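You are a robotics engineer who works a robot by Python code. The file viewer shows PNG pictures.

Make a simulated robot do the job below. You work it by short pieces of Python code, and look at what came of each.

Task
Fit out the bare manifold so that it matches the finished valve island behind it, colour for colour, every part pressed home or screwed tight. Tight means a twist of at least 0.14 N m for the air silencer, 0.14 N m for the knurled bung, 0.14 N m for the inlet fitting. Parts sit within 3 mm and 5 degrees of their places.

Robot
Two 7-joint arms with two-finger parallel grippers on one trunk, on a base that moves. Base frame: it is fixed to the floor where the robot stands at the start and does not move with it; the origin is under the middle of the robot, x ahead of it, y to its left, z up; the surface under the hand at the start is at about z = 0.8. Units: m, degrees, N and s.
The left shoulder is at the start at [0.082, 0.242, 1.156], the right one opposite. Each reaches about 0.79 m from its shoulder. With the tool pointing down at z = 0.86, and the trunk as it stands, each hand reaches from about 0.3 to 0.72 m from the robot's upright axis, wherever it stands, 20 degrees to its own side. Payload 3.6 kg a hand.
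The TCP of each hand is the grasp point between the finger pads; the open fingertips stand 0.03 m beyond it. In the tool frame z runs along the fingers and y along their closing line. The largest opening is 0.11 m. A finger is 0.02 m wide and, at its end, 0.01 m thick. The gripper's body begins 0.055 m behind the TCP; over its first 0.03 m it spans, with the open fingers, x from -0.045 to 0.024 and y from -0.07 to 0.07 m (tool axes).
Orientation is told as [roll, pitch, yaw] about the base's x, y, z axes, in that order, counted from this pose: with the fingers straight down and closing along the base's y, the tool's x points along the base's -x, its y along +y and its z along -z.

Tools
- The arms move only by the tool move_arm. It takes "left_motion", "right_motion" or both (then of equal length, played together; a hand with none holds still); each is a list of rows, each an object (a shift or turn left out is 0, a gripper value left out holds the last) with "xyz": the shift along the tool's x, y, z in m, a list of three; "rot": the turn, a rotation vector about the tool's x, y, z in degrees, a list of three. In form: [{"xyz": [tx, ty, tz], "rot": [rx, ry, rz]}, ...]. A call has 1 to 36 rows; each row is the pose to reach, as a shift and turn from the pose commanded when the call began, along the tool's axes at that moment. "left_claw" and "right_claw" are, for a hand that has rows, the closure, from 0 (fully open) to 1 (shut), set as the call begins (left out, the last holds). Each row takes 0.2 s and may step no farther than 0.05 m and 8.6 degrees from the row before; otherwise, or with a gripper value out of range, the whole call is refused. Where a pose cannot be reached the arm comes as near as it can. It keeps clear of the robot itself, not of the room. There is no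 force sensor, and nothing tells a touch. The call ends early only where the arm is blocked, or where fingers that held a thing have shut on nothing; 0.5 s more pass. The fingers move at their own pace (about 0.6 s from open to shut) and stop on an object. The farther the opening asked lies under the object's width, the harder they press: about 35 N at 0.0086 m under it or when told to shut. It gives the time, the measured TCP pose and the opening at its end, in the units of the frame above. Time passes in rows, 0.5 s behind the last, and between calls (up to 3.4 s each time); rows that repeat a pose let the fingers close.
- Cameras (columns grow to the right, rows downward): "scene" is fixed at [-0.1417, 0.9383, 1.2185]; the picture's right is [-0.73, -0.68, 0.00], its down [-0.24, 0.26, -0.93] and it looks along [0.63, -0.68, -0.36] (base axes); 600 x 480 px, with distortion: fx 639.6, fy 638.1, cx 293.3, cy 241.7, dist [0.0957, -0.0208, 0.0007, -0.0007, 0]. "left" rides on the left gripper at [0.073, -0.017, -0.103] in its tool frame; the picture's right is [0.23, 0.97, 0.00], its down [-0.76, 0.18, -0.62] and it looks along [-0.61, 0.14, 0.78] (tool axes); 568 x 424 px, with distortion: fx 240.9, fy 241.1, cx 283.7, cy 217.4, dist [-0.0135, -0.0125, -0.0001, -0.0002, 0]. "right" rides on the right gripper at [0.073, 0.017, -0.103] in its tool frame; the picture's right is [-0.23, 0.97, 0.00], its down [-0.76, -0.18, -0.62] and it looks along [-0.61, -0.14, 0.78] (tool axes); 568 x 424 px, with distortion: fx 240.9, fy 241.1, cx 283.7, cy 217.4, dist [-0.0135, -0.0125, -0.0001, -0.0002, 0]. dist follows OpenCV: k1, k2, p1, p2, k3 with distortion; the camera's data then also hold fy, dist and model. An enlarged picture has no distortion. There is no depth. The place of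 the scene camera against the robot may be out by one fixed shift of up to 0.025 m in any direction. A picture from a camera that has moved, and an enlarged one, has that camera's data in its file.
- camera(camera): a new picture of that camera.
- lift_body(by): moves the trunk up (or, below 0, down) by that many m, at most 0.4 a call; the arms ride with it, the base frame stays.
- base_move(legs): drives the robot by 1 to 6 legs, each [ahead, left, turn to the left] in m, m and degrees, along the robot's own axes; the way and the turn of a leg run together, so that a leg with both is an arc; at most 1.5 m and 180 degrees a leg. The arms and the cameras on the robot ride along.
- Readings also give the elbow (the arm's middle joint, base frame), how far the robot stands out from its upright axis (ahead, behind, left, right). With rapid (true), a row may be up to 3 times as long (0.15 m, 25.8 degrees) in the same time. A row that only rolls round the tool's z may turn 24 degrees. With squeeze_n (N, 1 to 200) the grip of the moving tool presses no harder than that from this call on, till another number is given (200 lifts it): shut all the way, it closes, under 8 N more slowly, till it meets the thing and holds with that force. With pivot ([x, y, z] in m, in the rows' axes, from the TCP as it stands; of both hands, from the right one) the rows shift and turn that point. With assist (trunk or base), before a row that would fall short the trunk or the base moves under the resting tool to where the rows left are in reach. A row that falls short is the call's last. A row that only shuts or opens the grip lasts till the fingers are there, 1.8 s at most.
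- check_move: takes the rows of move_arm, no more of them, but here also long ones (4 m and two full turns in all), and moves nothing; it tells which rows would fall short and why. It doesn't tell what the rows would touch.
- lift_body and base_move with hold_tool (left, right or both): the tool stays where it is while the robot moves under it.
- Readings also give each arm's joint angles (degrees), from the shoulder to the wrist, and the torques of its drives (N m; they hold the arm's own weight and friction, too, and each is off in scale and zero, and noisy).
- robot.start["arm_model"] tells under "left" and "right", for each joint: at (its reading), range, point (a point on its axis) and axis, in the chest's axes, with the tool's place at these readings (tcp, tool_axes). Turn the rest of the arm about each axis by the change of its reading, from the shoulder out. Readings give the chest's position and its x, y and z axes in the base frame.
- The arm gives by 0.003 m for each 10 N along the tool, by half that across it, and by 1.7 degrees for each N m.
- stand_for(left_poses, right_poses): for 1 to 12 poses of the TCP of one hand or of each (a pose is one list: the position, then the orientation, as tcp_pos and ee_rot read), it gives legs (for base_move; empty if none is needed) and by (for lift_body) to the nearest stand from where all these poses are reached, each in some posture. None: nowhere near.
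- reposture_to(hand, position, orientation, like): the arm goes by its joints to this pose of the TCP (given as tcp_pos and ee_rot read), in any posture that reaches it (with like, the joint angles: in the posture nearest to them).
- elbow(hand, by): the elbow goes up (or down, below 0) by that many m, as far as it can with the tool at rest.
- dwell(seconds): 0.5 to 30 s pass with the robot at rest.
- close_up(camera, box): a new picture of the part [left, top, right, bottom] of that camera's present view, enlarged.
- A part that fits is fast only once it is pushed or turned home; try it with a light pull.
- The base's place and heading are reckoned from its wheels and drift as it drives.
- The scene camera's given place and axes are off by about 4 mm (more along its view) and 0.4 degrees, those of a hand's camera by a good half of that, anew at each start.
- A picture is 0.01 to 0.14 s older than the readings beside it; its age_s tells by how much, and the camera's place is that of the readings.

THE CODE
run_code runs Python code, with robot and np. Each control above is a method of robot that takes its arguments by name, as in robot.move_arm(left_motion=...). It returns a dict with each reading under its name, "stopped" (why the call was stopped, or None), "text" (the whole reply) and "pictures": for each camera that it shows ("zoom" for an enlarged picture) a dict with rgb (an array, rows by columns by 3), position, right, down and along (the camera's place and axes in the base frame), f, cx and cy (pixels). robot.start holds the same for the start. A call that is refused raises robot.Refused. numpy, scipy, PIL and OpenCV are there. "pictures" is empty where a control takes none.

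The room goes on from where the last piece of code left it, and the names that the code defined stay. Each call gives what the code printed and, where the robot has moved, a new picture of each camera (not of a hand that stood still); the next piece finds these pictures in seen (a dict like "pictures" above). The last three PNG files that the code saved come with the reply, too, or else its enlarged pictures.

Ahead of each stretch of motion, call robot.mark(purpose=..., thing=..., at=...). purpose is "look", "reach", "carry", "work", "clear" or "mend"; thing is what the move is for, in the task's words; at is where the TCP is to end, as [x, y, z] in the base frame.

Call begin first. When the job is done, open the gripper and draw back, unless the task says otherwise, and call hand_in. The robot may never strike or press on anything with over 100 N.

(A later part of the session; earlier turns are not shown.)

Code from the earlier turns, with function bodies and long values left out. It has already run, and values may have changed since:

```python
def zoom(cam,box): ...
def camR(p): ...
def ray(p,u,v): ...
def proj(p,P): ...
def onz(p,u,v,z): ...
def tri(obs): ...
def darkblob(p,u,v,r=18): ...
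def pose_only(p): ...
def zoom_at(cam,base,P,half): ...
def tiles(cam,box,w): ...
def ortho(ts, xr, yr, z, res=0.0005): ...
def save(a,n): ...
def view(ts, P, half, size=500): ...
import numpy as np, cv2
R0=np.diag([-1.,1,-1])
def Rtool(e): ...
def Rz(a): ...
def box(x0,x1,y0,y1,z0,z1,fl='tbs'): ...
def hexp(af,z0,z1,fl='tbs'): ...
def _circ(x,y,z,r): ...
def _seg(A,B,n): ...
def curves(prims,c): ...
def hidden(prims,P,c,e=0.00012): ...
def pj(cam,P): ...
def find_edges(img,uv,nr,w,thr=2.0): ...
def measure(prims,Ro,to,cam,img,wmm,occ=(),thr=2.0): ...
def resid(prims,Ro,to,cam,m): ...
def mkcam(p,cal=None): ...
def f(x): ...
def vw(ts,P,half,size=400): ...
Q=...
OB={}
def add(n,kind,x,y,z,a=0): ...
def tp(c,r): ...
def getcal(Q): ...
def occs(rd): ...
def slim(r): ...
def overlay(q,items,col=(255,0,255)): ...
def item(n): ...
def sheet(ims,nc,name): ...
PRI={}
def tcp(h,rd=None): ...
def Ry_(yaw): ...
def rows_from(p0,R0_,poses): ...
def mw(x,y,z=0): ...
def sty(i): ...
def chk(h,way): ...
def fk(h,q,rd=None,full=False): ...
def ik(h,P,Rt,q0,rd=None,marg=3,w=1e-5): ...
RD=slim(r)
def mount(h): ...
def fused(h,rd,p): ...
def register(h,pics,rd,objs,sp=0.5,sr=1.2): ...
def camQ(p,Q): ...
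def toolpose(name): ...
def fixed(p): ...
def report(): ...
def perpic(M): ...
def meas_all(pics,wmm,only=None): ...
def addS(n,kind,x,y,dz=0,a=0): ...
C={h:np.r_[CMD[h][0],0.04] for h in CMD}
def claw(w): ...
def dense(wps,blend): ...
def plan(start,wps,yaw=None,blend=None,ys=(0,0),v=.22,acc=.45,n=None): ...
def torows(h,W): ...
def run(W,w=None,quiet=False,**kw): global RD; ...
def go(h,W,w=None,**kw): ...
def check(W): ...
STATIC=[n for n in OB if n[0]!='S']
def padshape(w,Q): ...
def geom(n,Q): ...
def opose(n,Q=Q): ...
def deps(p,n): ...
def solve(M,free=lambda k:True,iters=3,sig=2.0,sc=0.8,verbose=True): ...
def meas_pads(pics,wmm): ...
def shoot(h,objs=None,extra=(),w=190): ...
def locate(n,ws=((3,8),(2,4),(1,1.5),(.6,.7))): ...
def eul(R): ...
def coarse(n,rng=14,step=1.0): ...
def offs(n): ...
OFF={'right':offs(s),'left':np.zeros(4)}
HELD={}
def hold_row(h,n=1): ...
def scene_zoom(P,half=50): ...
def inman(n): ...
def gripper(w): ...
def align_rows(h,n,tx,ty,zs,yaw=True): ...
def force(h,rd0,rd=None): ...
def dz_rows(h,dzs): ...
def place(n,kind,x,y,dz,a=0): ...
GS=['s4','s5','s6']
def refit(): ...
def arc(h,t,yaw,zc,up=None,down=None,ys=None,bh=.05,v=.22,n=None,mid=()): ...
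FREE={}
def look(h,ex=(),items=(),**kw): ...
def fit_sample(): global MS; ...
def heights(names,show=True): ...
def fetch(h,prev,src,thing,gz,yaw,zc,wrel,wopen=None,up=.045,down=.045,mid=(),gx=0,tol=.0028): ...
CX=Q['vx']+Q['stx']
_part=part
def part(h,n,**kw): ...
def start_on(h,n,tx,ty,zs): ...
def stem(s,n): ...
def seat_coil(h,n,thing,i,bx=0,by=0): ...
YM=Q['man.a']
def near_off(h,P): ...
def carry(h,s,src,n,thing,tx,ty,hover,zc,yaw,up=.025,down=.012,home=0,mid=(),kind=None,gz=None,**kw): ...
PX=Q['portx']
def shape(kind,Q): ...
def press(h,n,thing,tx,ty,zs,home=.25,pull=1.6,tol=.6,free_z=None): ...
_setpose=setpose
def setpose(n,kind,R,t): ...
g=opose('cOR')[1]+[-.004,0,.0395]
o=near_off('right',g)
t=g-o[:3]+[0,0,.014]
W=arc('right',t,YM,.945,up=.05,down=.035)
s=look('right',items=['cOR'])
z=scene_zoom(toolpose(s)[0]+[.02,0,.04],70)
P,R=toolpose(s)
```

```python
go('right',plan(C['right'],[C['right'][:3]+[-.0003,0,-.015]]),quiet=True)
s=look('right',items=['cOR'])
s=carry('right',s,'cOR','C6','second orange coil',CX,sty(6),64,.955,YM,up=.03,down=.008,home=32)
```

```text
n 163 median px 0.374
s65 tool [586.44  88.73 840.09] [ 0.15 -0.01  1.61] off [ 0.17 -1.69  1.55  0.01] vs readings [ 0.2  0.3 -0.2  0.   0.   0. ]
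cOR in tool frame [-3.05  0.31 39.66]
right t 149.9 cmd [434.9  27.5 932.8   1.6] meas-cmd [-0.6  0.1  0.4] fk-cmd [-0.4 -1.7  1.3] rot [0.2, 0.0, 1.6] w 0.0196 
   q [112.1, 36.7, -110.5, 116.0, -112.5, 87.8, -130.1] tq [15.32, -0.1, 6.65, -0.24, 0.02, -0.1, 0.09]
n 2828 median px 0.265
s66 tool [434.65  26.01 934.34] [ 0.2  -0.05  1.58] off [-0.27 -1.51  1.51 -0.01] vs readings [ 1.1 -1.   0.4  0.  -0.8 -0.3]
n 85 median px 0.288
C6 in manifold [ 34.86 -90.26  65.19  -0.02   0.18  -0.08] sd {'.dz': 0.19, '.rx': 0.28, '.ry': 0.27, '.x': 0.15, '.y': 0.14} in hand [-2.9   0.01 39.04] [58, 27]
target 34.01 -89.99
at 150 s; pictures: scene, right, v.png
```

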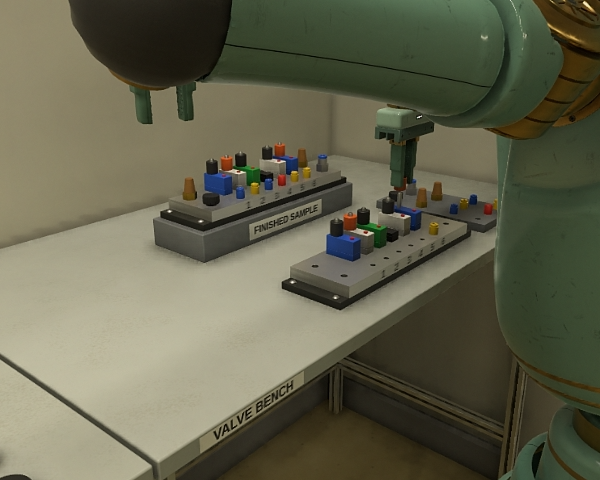

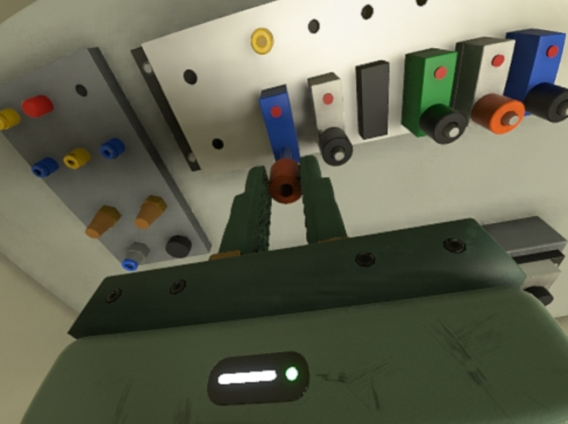

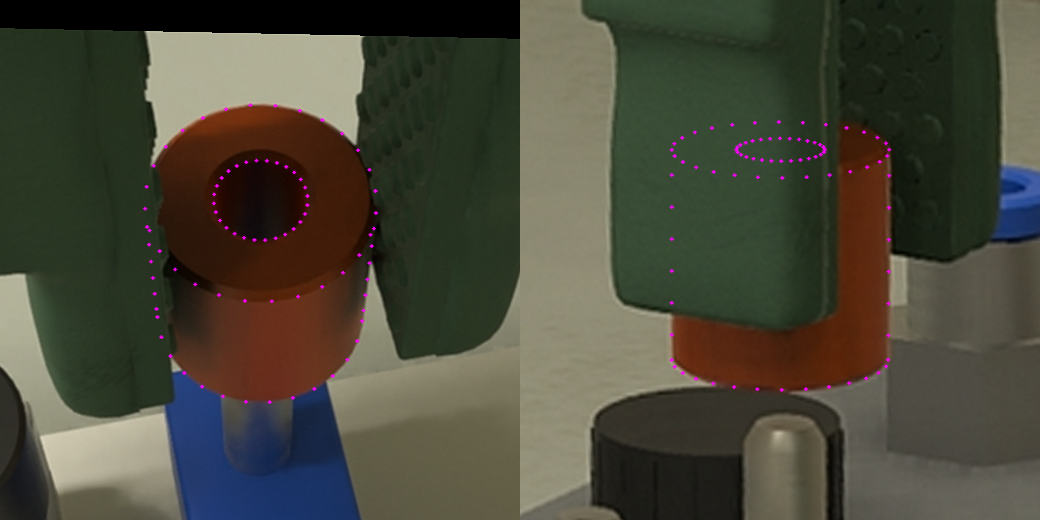

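```python
seat_coil('right','C6','second orange coil',6,bx=.2,by=-.1)
s=fetch('right','second orange coil','fY1','second yellow fitting',.0345,YM,.945,.0255,up=.03,down=.035)
s=carry('right',s,'fY1','F5','second yellow fitting',PX,sty(5),17,.915,YM,up=.035,down=.02,gz=.034)
```

```text
force [ 0.3  0.2 -0.6]
n 2645 median px 0.28
s67 tool [433.92  26.45 919.57] [ 0.19 -0.03  1.57] off [-0.35 -1.22  0.93 -0.02] vs readings [-0.1 -0.5 -0.4 -0.1 -0.4 -0.6]
n 91 median px 0.296
C6 in manifold [ 34.14 -89.85  50.39  -0.03   0.15  -0.06] sd {'.dz': 0.2, '.rx': 0.28, '.ry': 0.27, '.x': 0.15, '.y': 0.13} in hand [-2.91 -0.03 39.07] [62, 29]
force [ 1.1 -4.5 19.3]
n 2332 median px 0.308
s68 tool [433.34  26.62 901.59] [ 0.02 -0.27  1.51] off [-0.8  -0.9   8.04 -0.08] vs readings [ 0.2 -0.6 -0.5 -0.2 -0.8  1.1]
n 72 median px 0.356
C6 in manifold [ 33.79 -89.84  32.28  -0.09  -0.03  -0.29] sd {'.dz': 0.22, '.rx': 0.28, '.ry': 0.27, '.x': 0.16, '.y': 0.14} in hand [-2.97 -0.09 39.22] [48, 24]
right t 156.6 cmd [ 418.4 -172.7  850.2    1.6] meas-cmd [ 0.8 -0.9  1.1] fk-cmd [-0.8 -1.5 -0.1] rot [0.1, 0.0, 1.5] w 0.0256 
   q [108.5, 67.5, -122.8, 115.6, -120.3, 78.1, -154.7] tq [12.13, -0.35, 6.23, 1.03, 0.04, -0.07, 0.07]
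n 655 median px 0.325
s69 tool [ 418.36 -174.38  851.42] [ 0.04 -0.01  1.52] off [-0.07 -1.68  1.27 -0.09] vs readings [ 0.4 -1.1 -0.2 -0.6 -0.4  0.7]
fY1 in tool frame [ 0.05  0.36 35.51]
right t 159.8 cmd [367.   61.6 880.    1.6] meas-cmd [ 0.1 -0.8  0.1] fk-cmd [-1.  -1.5  1.4] rot [0.0, 0.0, 1.5] w 0.0137 
   q [104.7, 31.4, -112.3, 126.0, -123.3, 85.0, -111.0] tq [15.11, 1.21, 5.93, 1.17, 0.04, -0.09, 0.0]
n 1048 median px 0.2
s70 tool [366.9   60.46 880.77] [0.04 0.   1.51] off [-0.14 -1.1   0.73 -0.04] vs readings [-0.2 -0.5 -0.4  1.2  0.3  0.8]
n 122 median px 0.178
F5 in manifold [-34.48 -53.98  15.91  -0.09   0.06   0.03] sd {'.dz': 0.17, '.rx': 0.28, '.ry': 0.24, '.x': 0.11, '.y': 0.14} in hand [-0.36  0.08 34.75] [59, 63]
target -35.99 -54.0
at 160 s; pictures: scene, right, v.png
```

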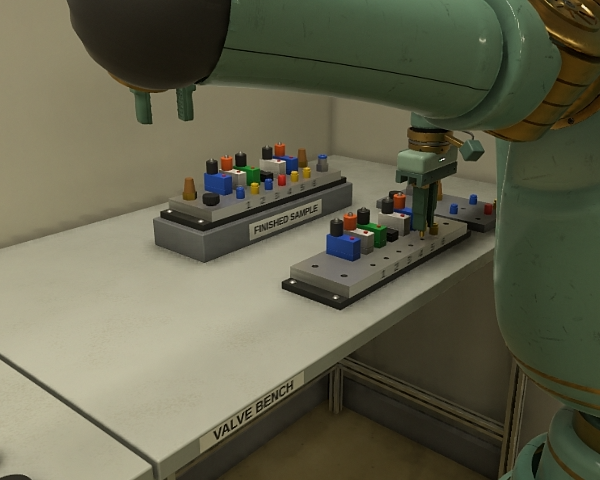

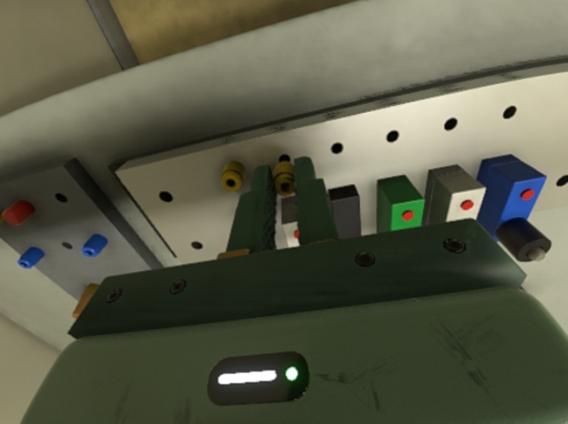

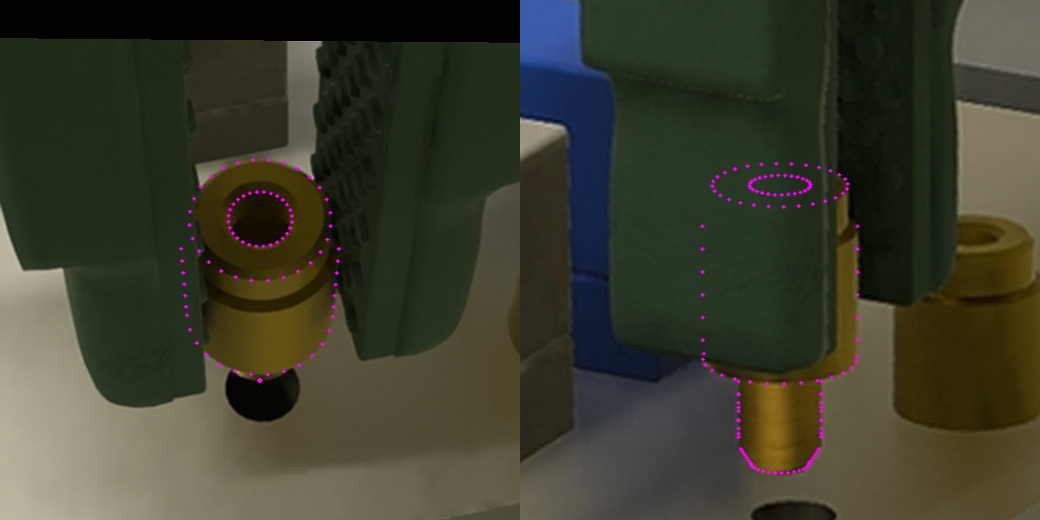

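```python
ZF=[14.5,12.5,10,7,4,1,-2,-5,-7.3]
assert press('right','F5','second yellow fitting',PX+.15,sty(5),ZF,home=-.2); place('F5','fit',PX,sty(5),-.2)
s=fetch('right','second yellow fitting','fR','red plug',.034,YM,.905,.026,up=.022,down=.025)
s=carry('right',s,'fR','F4','red plug',PX,sty(4),17.5,.915,YM,up=.035,down=.02,gz=.034)
```

```text
force [ 1.3 -4.4 21.9]
n 623 median px 0.181
s71 tool [365.16  60.54 864.83] [-0.04 -0.19  1.46] off [-0.53 -0.96  7.99 -0.09] vs readings [ 0.8 -0.9  0.1 -1.  -0.1  0.8]
n 53 median px 0.251
F5 in manifold [-36.08 -53.95  -0.08  -0.14  -0.03  -0.18] sd {'.dz': 0.47, '.rx': 0.3, '.ry': 0.3, '.x': 0.29, '.y': 0.17} in hand [-0.38  0.02 34.79] [47, 6]
pull force [ 3.   0.4 -5.1]
n 628 median px 0.181
s72 tool [365.27  60.49 864.84] [ 0.06 -0.02  1.48] off [-0.42 -1.01 -0.83 -0.07] vs readings [ 1.2 -0.8  0.1  1.3 -0.3  0.8]
n 55 median px 0.262
F5 in manifold [-36.06 -53.92  -0.07  -0.12   0.06  -0.01] sd {'.dz': 0.48, '.rx': 0.3, '.ry': 0.3, '.x': 0.29, '.y': 0.17} in hand [-0.4   0.04 34.79] [49, 6]
holds [ 0.11 -0.05  0.01]
right t 165.6 cmd [ 368.4 -174.1  849.4    1.6] meas-cmd [ 0.3 -0.9  1.2] fk-cmd [-0.1  0.1  2.3] rot [-0.1, 0.2, 1.3] w 0.0253 
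   q [111.9, 74.8, -127.5, 126.6, -126.3, 79.7, -150.7] tq [10.84, -0.73, 5.79, 1.6, 0.01, 0.0, 0.07]
n 249 median px 0.462
s73 tool [ 367.55 -174.2   851.07] [-0.01  0.07  1.51] off [-0.83 -0.08  1.71 -0.13] vs readings [ 0.2  0.4  0.1  0.8 -0.5  0.8]
fR in tool frame [-0.8  -1.38 35.16]
right t 168.8 cmd [365.6  97.4 880.6   1.6] meas-cmd [0.7 0.2 1.5] fk-cmd [0.5 0.5 2.9] rot [-0.1, 0.1, 1.5] w 0.0138 
   q [102.4, 24.8, -108.8, 122.6, -123.7, 87.8, -108.7] tq [14.75, 1.49, 5.93, 0.94, -0.02, -0.09, 0.04]
n 1216 median px 0.211
s74 tool [365.08  97.26 882.89] [0.03 0.01 1.54] off [-0.5  -0.14  2.24 -0.05] vs readings [ 0.  -0.5  0.   1.2 -0.1  0.4]
n 94 median px 0.44
F4 in manifold [-34.54 -17.22  18.08  -0.06   0.02   0.11] sd {'.dz': 0.17, '.rx': 0.28, '.ry': 0.26, '.x': 0.14, '.y': 0.16} in hand [-1.1  0.  34.7] [33, 61]
target -35.99 -18.0
at 169 s; pictures: scene, right, v.png
```

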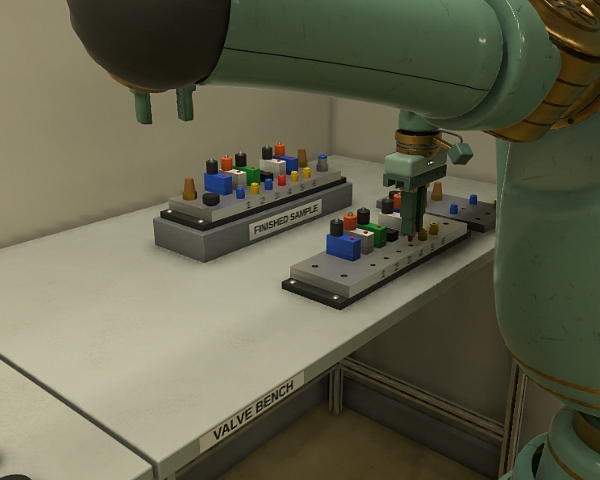

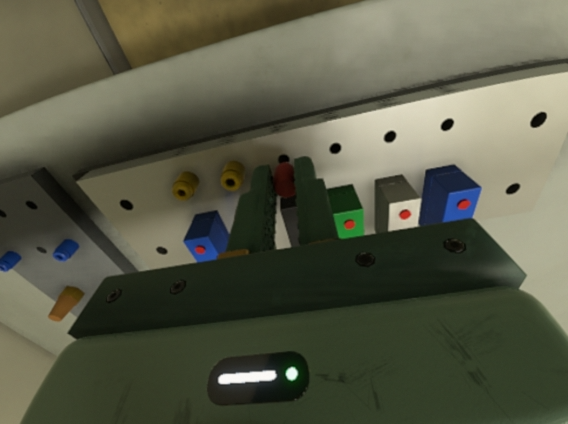

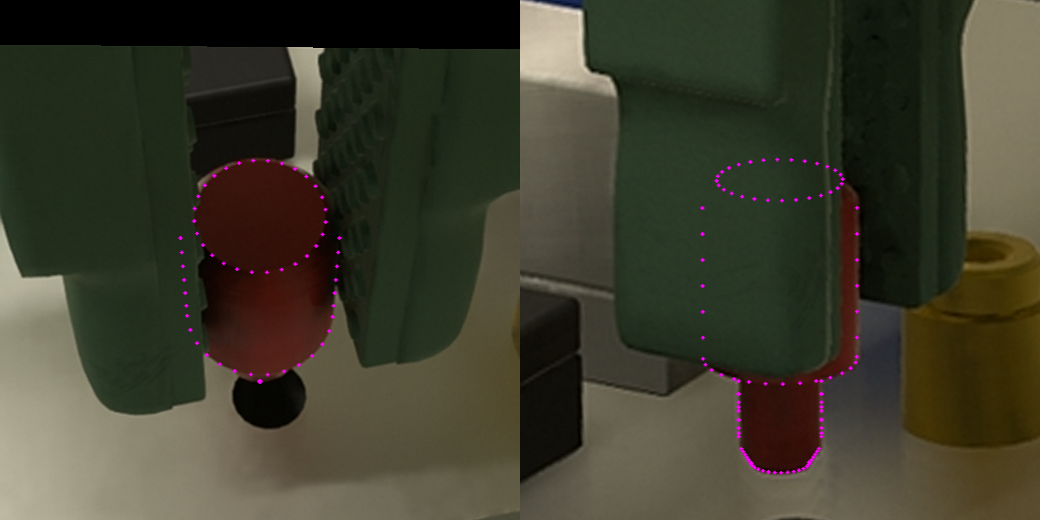

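```python
assert press('right','F4','red plug',PX+.1,sty(4)+.2,ZF,home=-.1); place('F4','red',PX,sty(4),-.1)
s=fetch('right','red plug','fB1','blue fitting',.034,YM,.91,.026,up=.024,down=.025)
s=carry('right',s,'fB1','F3','blue fitting',PX,sty(3),17.5,.92,YM,up=.035,down=.02,gz=.034)
```

```text
force [ 0.7 -2.6 23.5]
n 671 median px 0.18
s75 tool [363.51  96.43 864.69] [ 0.09 -0.19  1.52] off [-0.74 -0.35  9.43 -0.06] vs readings [ 0.2  0.1 -0.2 -0.1  0.1  0.7]
n 24 median px 0.345
F4 in manifold [-35.87 -18.    -0.12  -0.08   0.09  -0.18] sd {'.dz': 0.68, '.rx': 0.29, '.ry': 0.3, '.x': 0.45, '.y': 0.2} in hand [-1.24 -0.02 34.71] [24]
pull force [ 1.6  1.6 -3.9]
n 673 median px 0.16
s76 tool [363.61  96.41 864.7 ] [ 0.11 -0.02  1.53] off [-0.64 -0.37 -0.07 -0.06] vs readings [ 1.  -0.1 -0.  -0.2 -0.2  1.5]
n 24 median px 0.314
F4 in manifold [-35.86 -18.    -0.14  -0.07   0.11  -0.  ] sd {'.dz': 0.68, '.rx': 0.29, '.ry': 0.3, '.x': 0.45, '.y': 0.2} in hand [-1.26 -0.01 34.73] [24]
holds [ 0.1  -0.02  0.01]
right t 174.8 cmd [ 417.5 -132.8  849.     1.7] meas-cmd [-1.1  1.5  1.8] fk-cmd [-0.6 -0.   0.8] rot [0.1, 0.0, 1.5] w 0.0256 
   q [106.5, 62.2, -120.5, 118.2, -121.8, 78.8, -146.8] tq [12.54, 0.45, 6.05, 0.86, 0.0, -0.07, 0.1]
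n 611 median px 0.23
s77 tool [ 417.8  -132.38  850.28] [ 0.07 -0.03  1.57] off [ 0.34  0.45  1.23 -0.09] vs readings [ 1.1 -1.2 -0.8 -0.6 -0.4  0.9]
fB1 in tool frame [ 0.7  -1.63 34.37]
right t 178.2 cmd [364.4 133.  880.2   1.6] meas-cmd [0.5 0.  0.4] fk-cmd [-1.2  0.5  1.1] rot [0.1, 0.0, 1.5] w 0.0136 
   q [101.4, 18.0, -108.1, 118.1, -122.9, 87.6, -106.4] tq [14.96, 1.43, 6.44, 1.08, 0.01, -0.08, 0.09]
n 1065 median px 0.197
s78 tool [364.1  132.44 881.15] [ 0.13 -0.    1.57] off [-0.34 -0.51  0.92 -0.04] vs readings [-0.5 -0.3  0.3 -0.1  0.4  0.9]
n 122 median px 0.406
F3 in manifold [-35.5   18.13  17.16  -0.03   0.22  -0.21] sd {'.dz': 0.16, '.rx': 0.28, '.ry': 0.24, '.x': 0.12, '.y': 0.14} in hand [-0.13  0.1  33.87] [59, 63]
target -35.99 18.0
at 178 s; pictures: scene, right, v.png
```

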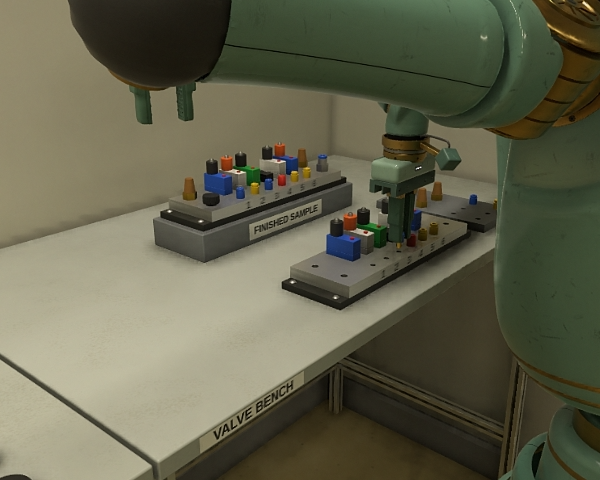

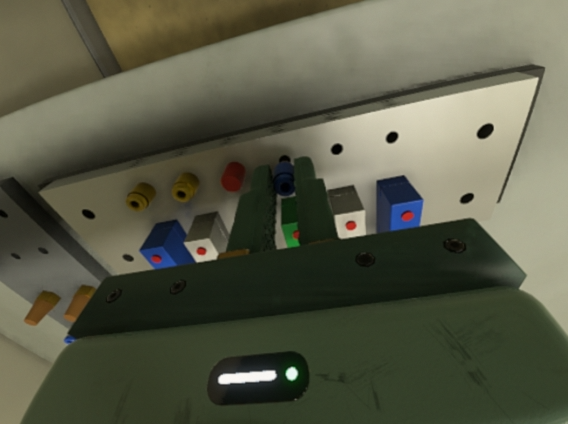

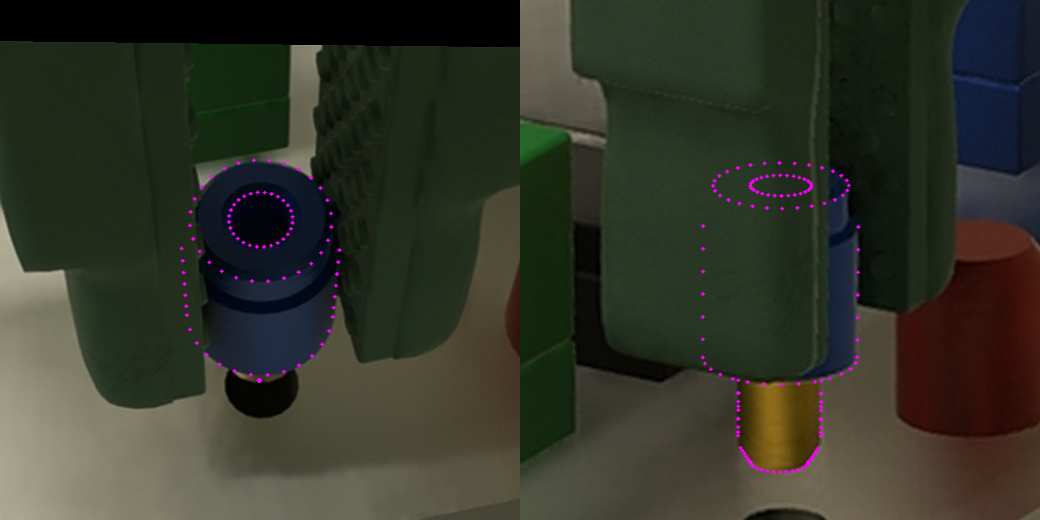

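```python
assert press('right','F3','blue fitting',PX+.1,sty(3),ZF,home=-.2); place('F3','fit',PX,sty(3),-.2)
s=fetch('right','blue fitting','fY3','third yellow fitting',.034,YM-10,.91,.026,up=.024,down=.025)
s=carry('right',s,'fY3','F2','third yellow fitting',PX,sty(2),17.5,.915,YM,up=.035,down=.02,gz=.034)
```

```text
force [ 0.4 -2.6 21.3]
n 694 median px 0.175
s79 tool [363.65 132.42 863.86] [ 0.13 -0.14  1.58] off [-0.4  -0.39  8.1  -0.03] vs readings [ 0.6 -0.2  0.3  0.   0.1  0.7]
n 60 median px 0.196
F3 in manifold [-36.06  18.07  -0.09  -0.02   0.13  -0.12] sd {'.dz': 0.3, '.rx': 0.3, '.ry': 0.29, '.x': 0.19, '.y': 0.16} in hand [ 0.06  0.04 33.84] [48, 12]
pull force [ 1.2  2.4 -5.9]
n 685 median px 0.176
s80 tool [363.73 132.39 863.86] [0.17 0.   1.59] off [-0.32 -0.42 -0.74 -0.01] vs readings [ 0.2 -1.   0.  -0.7  0.3  1.2]
n 61 median px 0.197
F3 in manifold [-36.04  18.06  -0.14  -0.01   0.17   0.02] sd {'.dz': 0.31, '.rx': 0.3, '.ry': 0.29, '.x': 0.2, '.y': 0.15} in hand [ 0.03  0.04 33.88] [50, 11]
holds [ 0.08 -0.03 -0.  ]
right t 184.7 cmd [ 369.7 -214.6  848.8   -8.3] meas-cmd [-0.7 -0.6  0.7] fk-cmd [-1.2 -1.7  0.9] rot [-0.3, 0.0, -8.2] w 0.0255 
   q [109.1, 80.6, -123.8, 122.4, -125.9, 81.3, -151.3] tq [9.22, -1.41, 5.89, 1.05, 0.11, -0.07, 0.08]
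n 240 median px 0.208
s81 tool [ 369.4  -215.17  850.27] [-0.24  0.02 -8.19] off [-0.31 -0.52  1.45  0.13] vs readings [ 0.4 -0.4  0.3  0.5 -0.3  0.1]
fY3 in tool frame [-0.12 -0.07 34.37]
right t 188.2 cmd [363.2 168.8 880.8   1.6] meas-cmd [ 0.3  1.2 -0.3] fk-cmd [ 0.5  0.2 -0.9] rot [-0.1, 0.2, 1.7] w 0.0135 
   q [100.4, 11.3, -106.5, 112.6, -122.1, 89.1, -106.0] tq [15.74, 1.06, 6.81, 1.01, 0.04, -0.07, 0.08]
n 1015 median px 0.191
s82 tool [363.68 169.26 880.71] [-0.12  0.2   1.76] off [ 0.46  0.46 -0.04  0.15] vs readings [ 0.7 -0.6 -0.5  0.4 -0.   0.8]
n 118 median px 0.308
F2 in manifold [-35.02  54.76  16.47   0.16  -0.09   0.12] sd {'.dz': 0.16, '.rx': 0.28, '.ry': 0.24, '.x': 0.12, '.y': 0.14} in hand [-0.13  0.05 34.13] [57, 61]
target -35.99 54.0
at 188 s; pictures: scene, right, v.png
```

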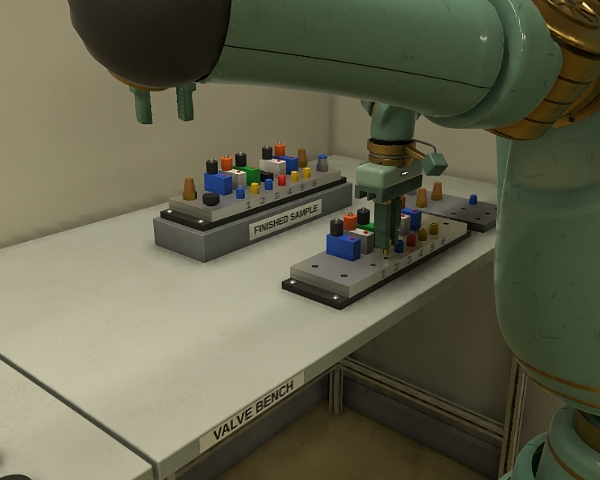

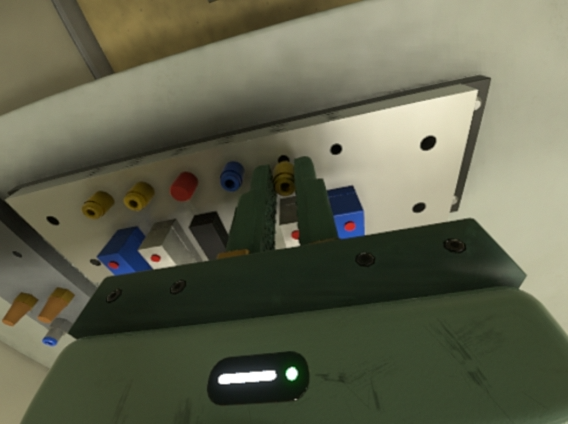

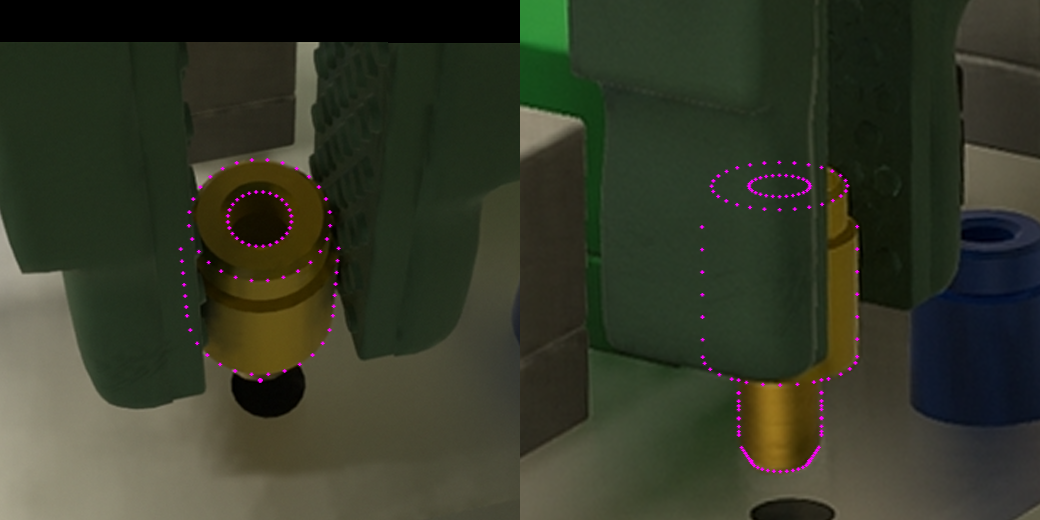

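```python
FREE['rightoff'][2]=.0005
assert press('right','F2','third yellow fitting',PX+.3,sty(2)+.3,ZF[:-1]+[-7.8],home=-.2); place('F2','fit',PX,sty(2),-.2)
s=fetch('right','third yellow fitting','fB2','second blue fitting',.034,YM-10,.91,.026,up=.024,down=.025)
s=carry('right',s,'fB2','F1','second blue fitting',PX,sty(1),17.5,.92,YM,up=.035,down=.02,gz=.034)
```

```text
force [ 0.2 -2.  23.8]
n 629 median px 0.208
s83 tool [362.47 168.45 864.33] [-0.03  0.    1.73] off [-0.08  0.13  7.84  0.13] vs readings [ 0.6 -0.5 -0.1 -0.6  0.2  1. ]
n 57 median px 0.297
F2 in manifold [-36.05  53.99  -0.15   0.13  -0.02   0.  ] sd {'.dz': 0.37, '.rx': 0.3, '.ry': 0.29, '.x': 0.22, '.y': 0.16} in hand [-0.2   0.01 34.36] [47, 10]
pull force [ 1.   2.2 -1.6]
n 627 median px 0.214
s84 tool [362.53 168.43 864.33] [0.   0.11 1.76] off [-0.02  0.11 -0.95  0.15] vs readings [ 0.5 -0.5 -0.1 -0.3  0.3  1.2]
n 58 median px 0.229
F2 in manifold [-36.02  54.    -0.22   0.16  -0.     0.12] sd {'.dz': 0.34, '.rx': 0.3, '.ry': 0.29, '.x': 0.21, '.y': 0.16} in hand [-0.24  0.02 34.43] [48, 10]
holds [ 0.06 -0.02 -0.  ]
right t 194.9 cmd [ 419.7 -213.2  848.7   -8.4] meas-cmd [-1.9 -2.2  0.4] fk-cmd [-0.9 -0.5 -1.1] rot [-0.2, -0.1, -8.3] w 0.0257 
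   q [106.4, 72.5, -120.4, 112.2, -120.4, 79.1, -153.4] tq [11.12, -0.81, 6.5, 0.4, 0.15, -0.09, 0.08]
n 198 median px 0.271
s85 tool [ 418.95 -214.9   849.03] [-0.25 -0.14 -8.28] off [-0.71 -1.71  0.28  0.08] vs readings [ 1.4 -0.7 -0.5 -0.9 -0.4  0.3]
fB2 in tool frame [-0.28  1.15 33.12]
right t 198.8 cmd [362.  204.4 880.8   1.6] meas-cmd [ 0.2 -1.1  0.6] fk-cmd [ 0.9 -0.2  1.3] rot [0.0, 0.2, 1.5] w 0.0136 
   q [100.2, 5.1, -105.7, 107.3, -120.7, 89.3, -105.1] tq [15.77, 1.29, 7.14, 0.81, 0.05, -0.06, 0.09]
n 940 median px 0.212
s86 tool [361.93 203.26 881.8 ] [-0.06  0.17  1.54] off [-0.12 -1.17  1.03 -0.01] vs readings [-0.1 -0.3 -0.4  0.   0.6  0.6]
n 113 median px 0.304
F1 in manifold [-35.77  88.67  19.43  -0.06  -0.13   0.2 ] sd {'.dz': 0.16, '.rx': 0.28, '.ry': 0.24, '.x': 0.12, '.y': 0.14} in hand [-0.16 -0.1  32.26] [58, 55]
target -35.99 89.99
at 199 s; pictures: scene, right, v.png
```

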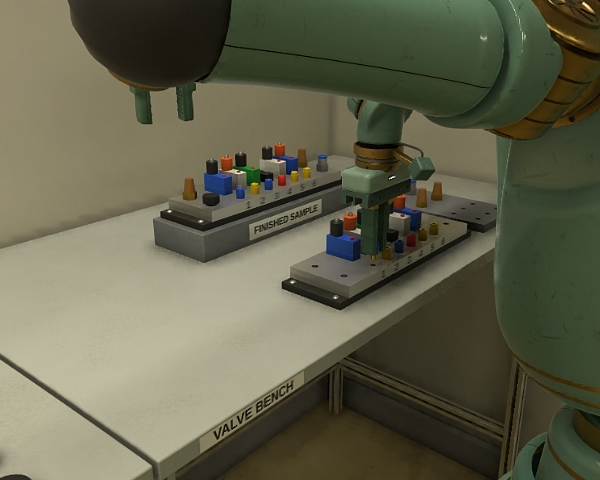

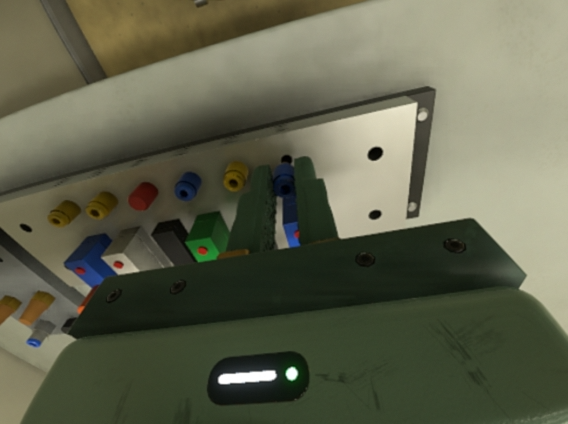

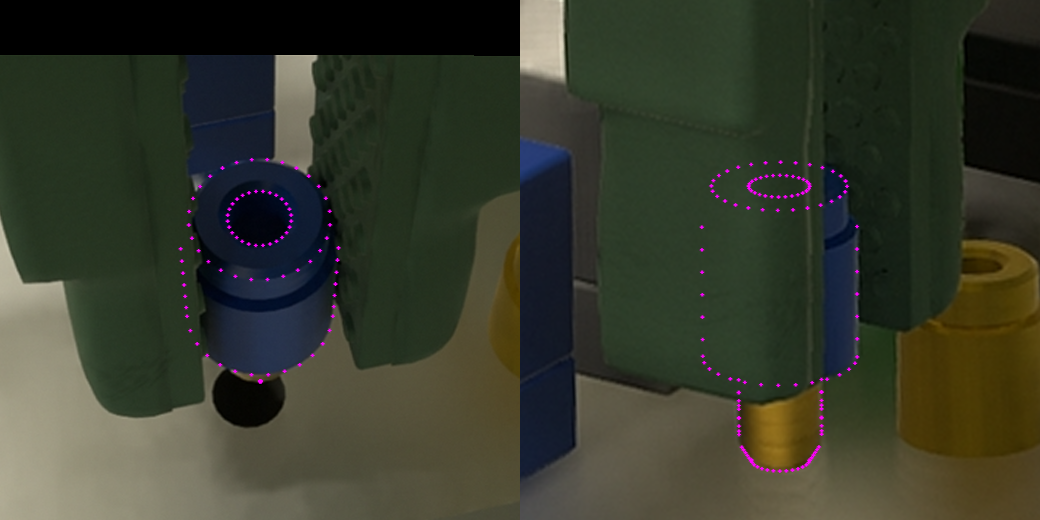

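```python
assert press('right','F1','second blue fitting',PX+.1,sty(1)-.2,[16.5]+ZF,home=-.2); place('F1','fit',PX,sty(1),-.2)
s=fetch('right','second blue fitting','s1','air silencer',.0335,Q['s1.a'],.94,.031,up=.045,down=.045)
```

```text
force [ 1.2 -4.6 21. ]
n 611 median px 0.21
s87 tool [361.6  204.51 862.07] [-0.11 -0.01  1.43] off [-0.29 -1.04  8.02 -0.12] vs readings [ 0.3 -0.6  0.3 -1.1  0.1  1.3]
n 65 median px 0.282
F1 in manifold [-35.99  89.96  -0.26  -0.17  -0.12  -0.  ] sd {'.dz': 0.34, '.rx': 0.29, '.ry': 0.29, '.x': 0.22, '.y': 0.15} in hand [-0.13 -0.05 32.22] [54, 11]
pull force [ 0.9 -2.3 -0.7]
n 607 median px 0.203
s88 tool [361.65 204.52 862.08] [-0.16  0.06  1.48] off [-0.24 -1.03 -0.67 -0.08] vs readings [ 0.8  0.   0.3 -0.7  0.2  1.3]
n 64 median px 0.317
F1 in manifold [-36.01  89.95  -0.21  -0.13  -0.17   0.07] sd {'.dz': 0.33, '.rx': 0.29, '.ry': 0.29, '.x': 0.22, '.y': 0.14} in hand [-0.1  -0.03 32.18] [53, 11]
holds [0.05 0.01 0.02]
right t 205.8 cmd [ 487.4 -131.2  848.6    1.6] meas-cmd [ 1.1 -1.5  0.3] fk-cmd [-0.6 -0.7  2.2] rot [-0.1, 0.1, 1.3] w 0.0307 
   q [103.2, 53.2, -116.1, 101.1, -115.1, 78.9, -155.9] tq [15.22, 0.97, 6.45, 0.65, -0.01, -0.06, 0.1]
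n 355 median px 0.118
s89 tool [ 487.62 -132.45  849.81] [-0.17  0.1   1.48] off [ 0.21 -1.21  1.26 -0.1 ] vs readings [ 0.  -0.5 -0.4 -0.8 -0.1  1.3]
s1 in tool frame [ 0.42  0.4  33.9 ]
at 206 s; pictures: scene, right, v.png
```

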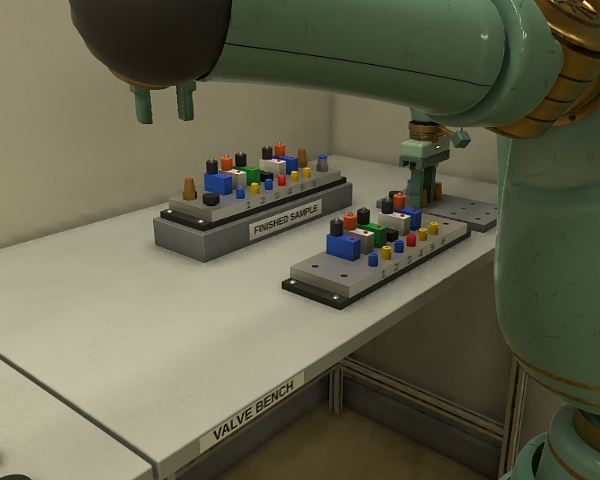

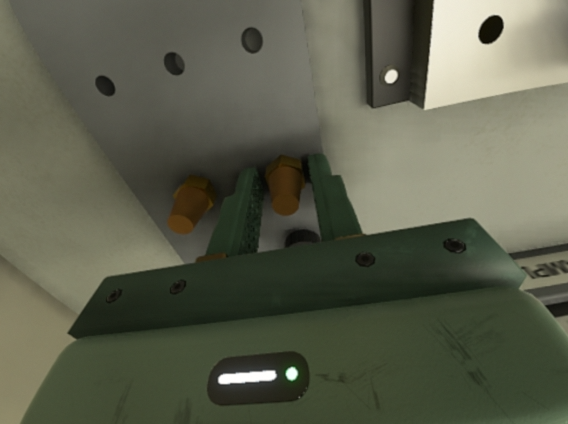

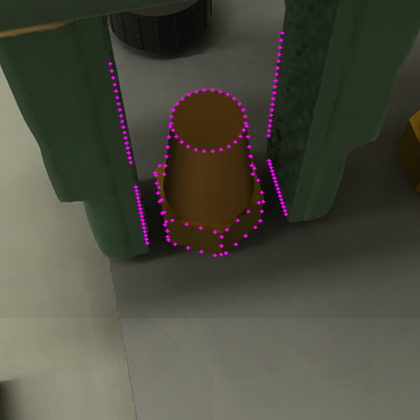

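```python
def carry_screw(h,s,src,n,thing,tx,ty,hover,zc,yaw,up=.04,down=.04,test=False):
    P,R=toolpose(s); Ro,to=opose(src); th=R.T@(to-P); th[1]=0.0001; Rh=R.T@Ro
    HELD[h]=(OB[src],Rh,th); t=mw(tx,ty,hover)-Ry_(yaw)@th; o=near_off(h,t)
    robot.mark(purpose='carry',thing=thing,at=list(t-[0,0,(hover-5)*1e-3]))
    first=hold_row(h)
    if test:
        rd0=RD; go(h,np.vstack([first,dz_rows(h,[2,5])]),0.); print(force(h,rd0)); assert (tcp(h)[0]-C[h][:3])[2]>-.002; first=first[:0]
    W=arc(h,t-o[:3],yaw-o[3],zc,up=up,down=down)
    go(h,np.vstack([first,W]),0.); STATIC.remove(src); FREE[h]=RD
    s=part(h,n); GS.append(s); FREE[h+'off']=OFF[h].copy(); print('target',round(tx,2),round(ty,2)); return s
EX,EY=Q['ex'],Q['ey']
t=mw(EX,EY,34+20); W=arc('right',t,40,.96,up=.04,down=.04)
W2=np.array([[*(t-[0,0,.015]),y] for y in np.linspace(40,-275,15)])
tx=check({'right':np.vstack([W,W2])}); print(tx); assert tx.startswith('every')
s=carry_screw('right',s,'s1','SL','air silencer',EX,EY,20,.96,40,test=True)
```

```text
every row is in reach
right t 206.9 cmd [ 487.4 -131.2  853.6    1.6] meas-cmd [-0.  -1.2  0.4] fk-cmd [-0.5 -0.9  1.9] rot [-0.2, 0.2, 1.4] w 0.0233 
   q [103.8, 53.4, -116.0, 101.4, -115.0, 79.6, -156.1] tq [15.86, 0.38, 6.9, 0.18, 0.15, 0.06, 0.01]
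[ 0.5525 -0.0679 -2.0247]
right t 210.6 cmd [423.8 266.8 883.   40. ] meas-cmd [-0.2 -1.5  0.2] fk-cmd [-1.8 -2.   0.9] rot [0.3, 0.0, 40.0] w 0.0233 
   q [102.1, -6.6, -108.0, 83.3, -110.2, 85.4, -156.0] tq [16.55, 1.25, 6.66, -0.11, 0.0, -0.08, 0.09]
n 936 median px 0.552
s90 tool [422.92 264.8  883.38] [ 0.26 -0.03 40.06] off [-0.89 -2.    0.36  0.1 ] vs readings [ 0.2 -0.4 -0.1  0.3 -0.4  0.9]
n 78 median px 0.175
SL in manifold [ 26.79 148.56  19.82  38.76   0.12  -0.2 ] sd {'.a': 1.03, '.dz': 0.36, '.rx': 0.35, '.ry': 0.42, '.x': 0.18, '.y': 0.14} in hand [ 0.11 -0.15 33.45] [68, 10]
target 26.99 150.0
at 211 s; pictures: scene, right, v.png
```

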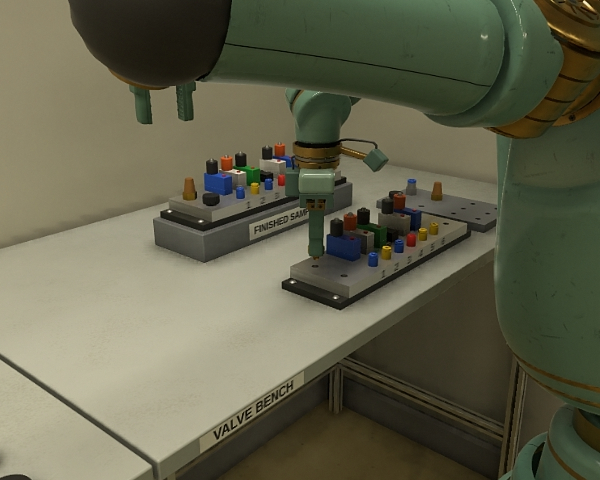

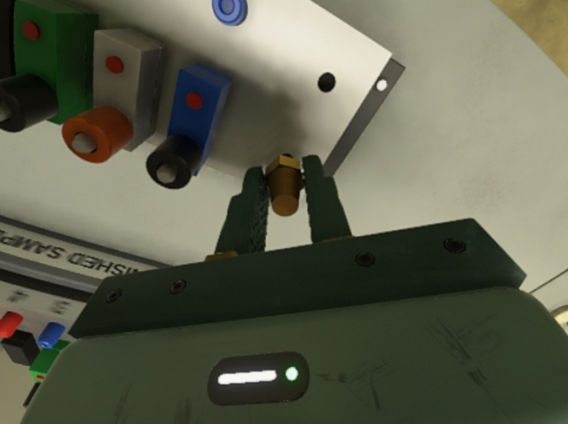

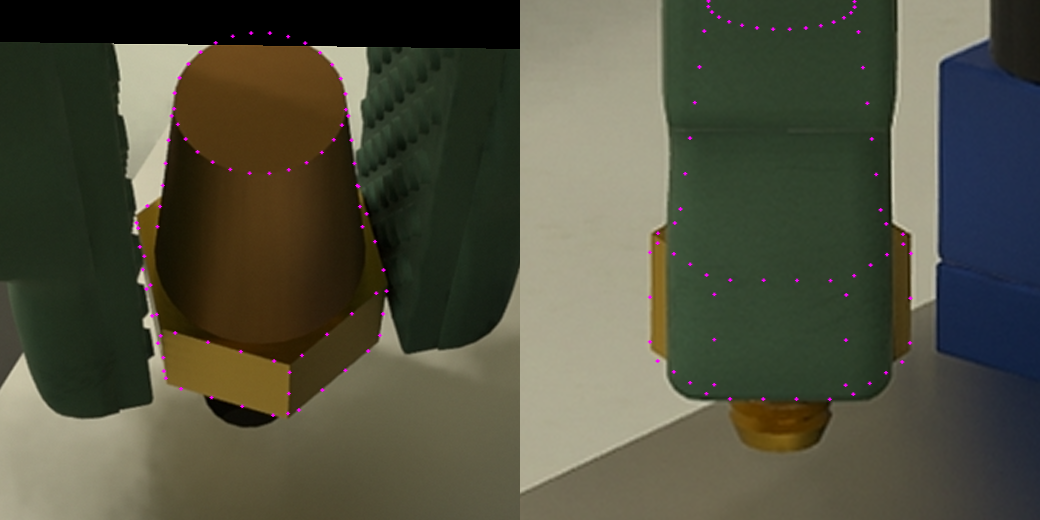

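```python
def part(h,n,**kw):
    kind,Rh,th=HELD[h]
    if kind not in('valve','plate'):
        a=np.degrees(np.arctan2((R0@Rh)[1,0],(R0@Rh)[0,0])); HELD[h]=(kind,R0.T@Rz(a),th); kw.setdefault('tilt',.3)
    return _part(h,n,**kw)
robot.mark(purpose='work',thing='air silencer',at=list(mw(EX,EY,33.5)))
s=start_on('right','SL',EX,EY-.3,[16.5,13,10,7,4.5])
```

```text
force [-1.6 -1.4 -0.6]
n 810 median px 0.632
s91 tool [423.22 266.44 867.37] [ 0.25  0.08 40.09] off [-0.76 -1.51 -0.33  0.12] vs readings [ 0.3 -0.9 -1.  -0.9 -0.4  0.9]
n 82 median px 0.287
SL in manifold [ 26.93 150.13   3.86  39.12   0.1    0.1 ] sd {'.a': 0.94, '.dz': 0.28, '.rx': 0.22, '.ry': 0.24, '.x': 0.15, '.y': 0.11} in hand [ 0.24 -0.06 33.4 ] [72, 10]
at 212 s; pictures: scene, right, v.png
```

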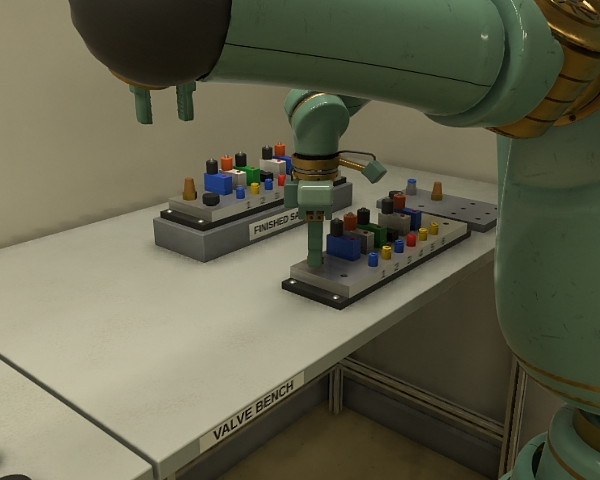

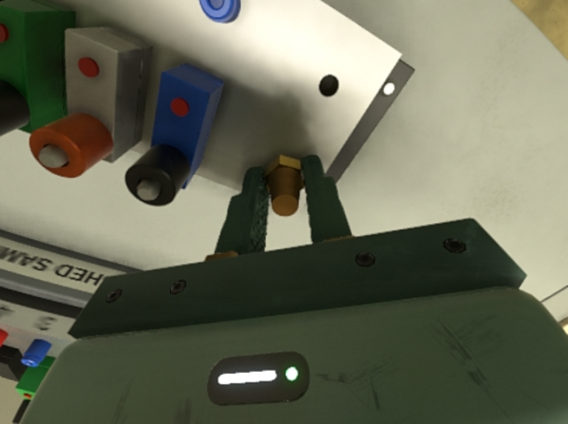

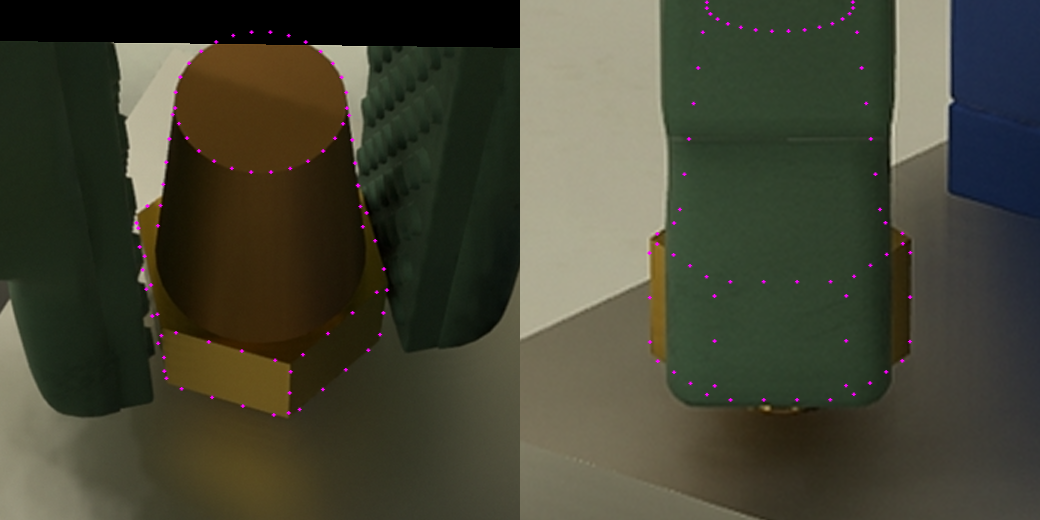

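```python
FREE['right']=RD
s=start_on('right','SL',EX,EY,[2,0])
```

```text
force [ 0.  -0.7  8.8]
n 809 median px 0.591
s92 tool [423.2  266.42 867.33] [ 0.25  0.03 40.08] off [-0.85 -1.39  3.49  0.11] vs readings [ 0.3 -0.9 -1.  -0.7 -0.5  0.7]
n 81 median px 0.276
SL in manifold [ 26.93 150.12   3.87  39.     0.13   0.07] sd {'.a': 0.95, '.dz': 0.28, '.rx': 0.22, '.ry': 0.24, '.x': 0.15, '.y': 0.11} in hand [ 0.25 -0.07 33.36] [72, 9]
at 212 s; pictures: scene, v.png
```

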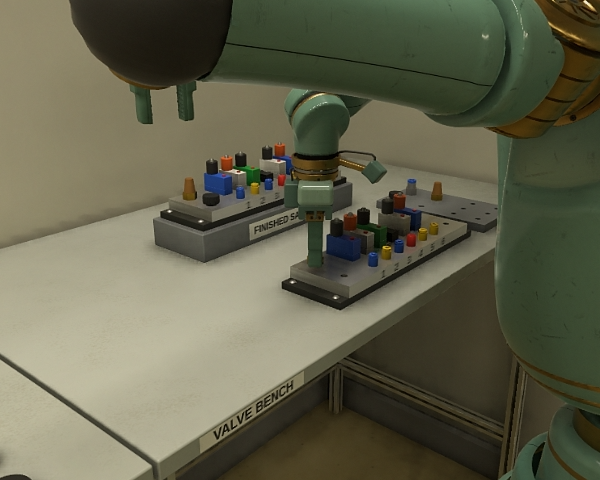

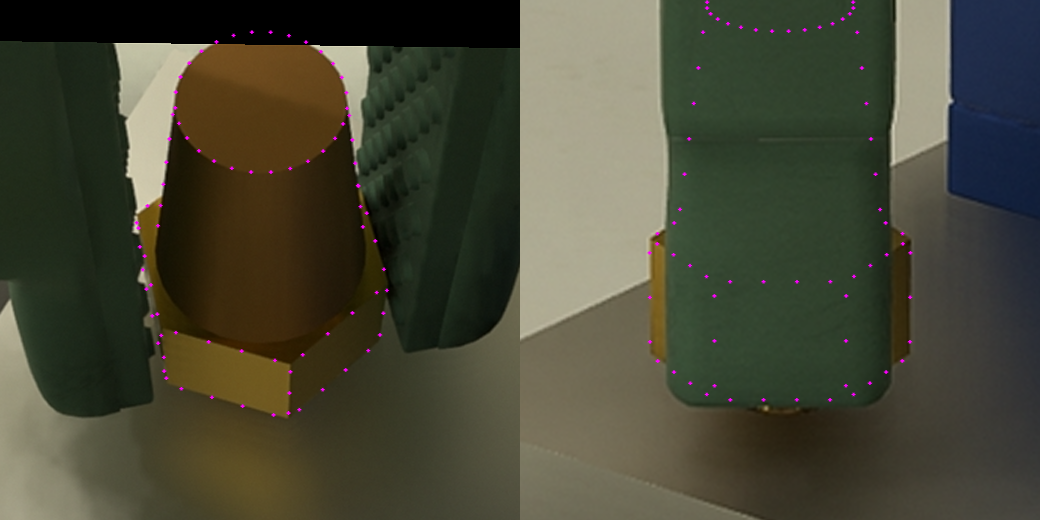

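```python
def turn_rows(h,deg,step=22.):
    n=max(1,int(np.ceil(abs(deg)/step))); 
    if n>=4:
        n+=1; w=np.ones(n); w[0]=w[-1]=.5; a=np.cumsum(w)/w.sum()*deg
    else: a=np.linspace(0,deg,n+1)[1:]
    return np.array([C[h]+[0,0,0,x] for x in a])
def turn(h,n,deg,step=22.,**kw):
    go(h,turn_rows(h,deg,step),**kw); return part(h,n)
s=turn('right','SL',-120)
```

```text
right t 214.2 cmd [424.  267.8 863.8 -80. ] meas-cmd [-0.4 -0.9  4. ] fk-cmd [-1.9 -2.   3.1] rot [-0.2, -0.2, -80.1] w 0.0233 
   q [90.6, -5.4, -98.2, 81.1, -127.8, 98.0, -42.1] tq [15.17, 0.11, 6.39, 0.31, -0.7, -0.95, 0.06]
n 138 median px 0.185
s93 tool [423.36 266.29 867.63] [ -0.2   -0.23 -80.  ] off [-0.69 -1.52  3.78  0.03] vs readings [ 0.5 -0.4 -0.2 -0.   0.   0.8]
n 120 median px 0.327
SL in manifold [ 27.14 149.72   3.46 -81.38  -0.19   0.13] sd {'.a': 0.81, '.dz': 0.13, '.rx': 0.24, '.ry': 0.21, '.x': 0.1, '.y': 0.14} in hand [-0.21 -0.14 34.05] [73, 47]
at 214 s; pictures: scene, right, v.png
```

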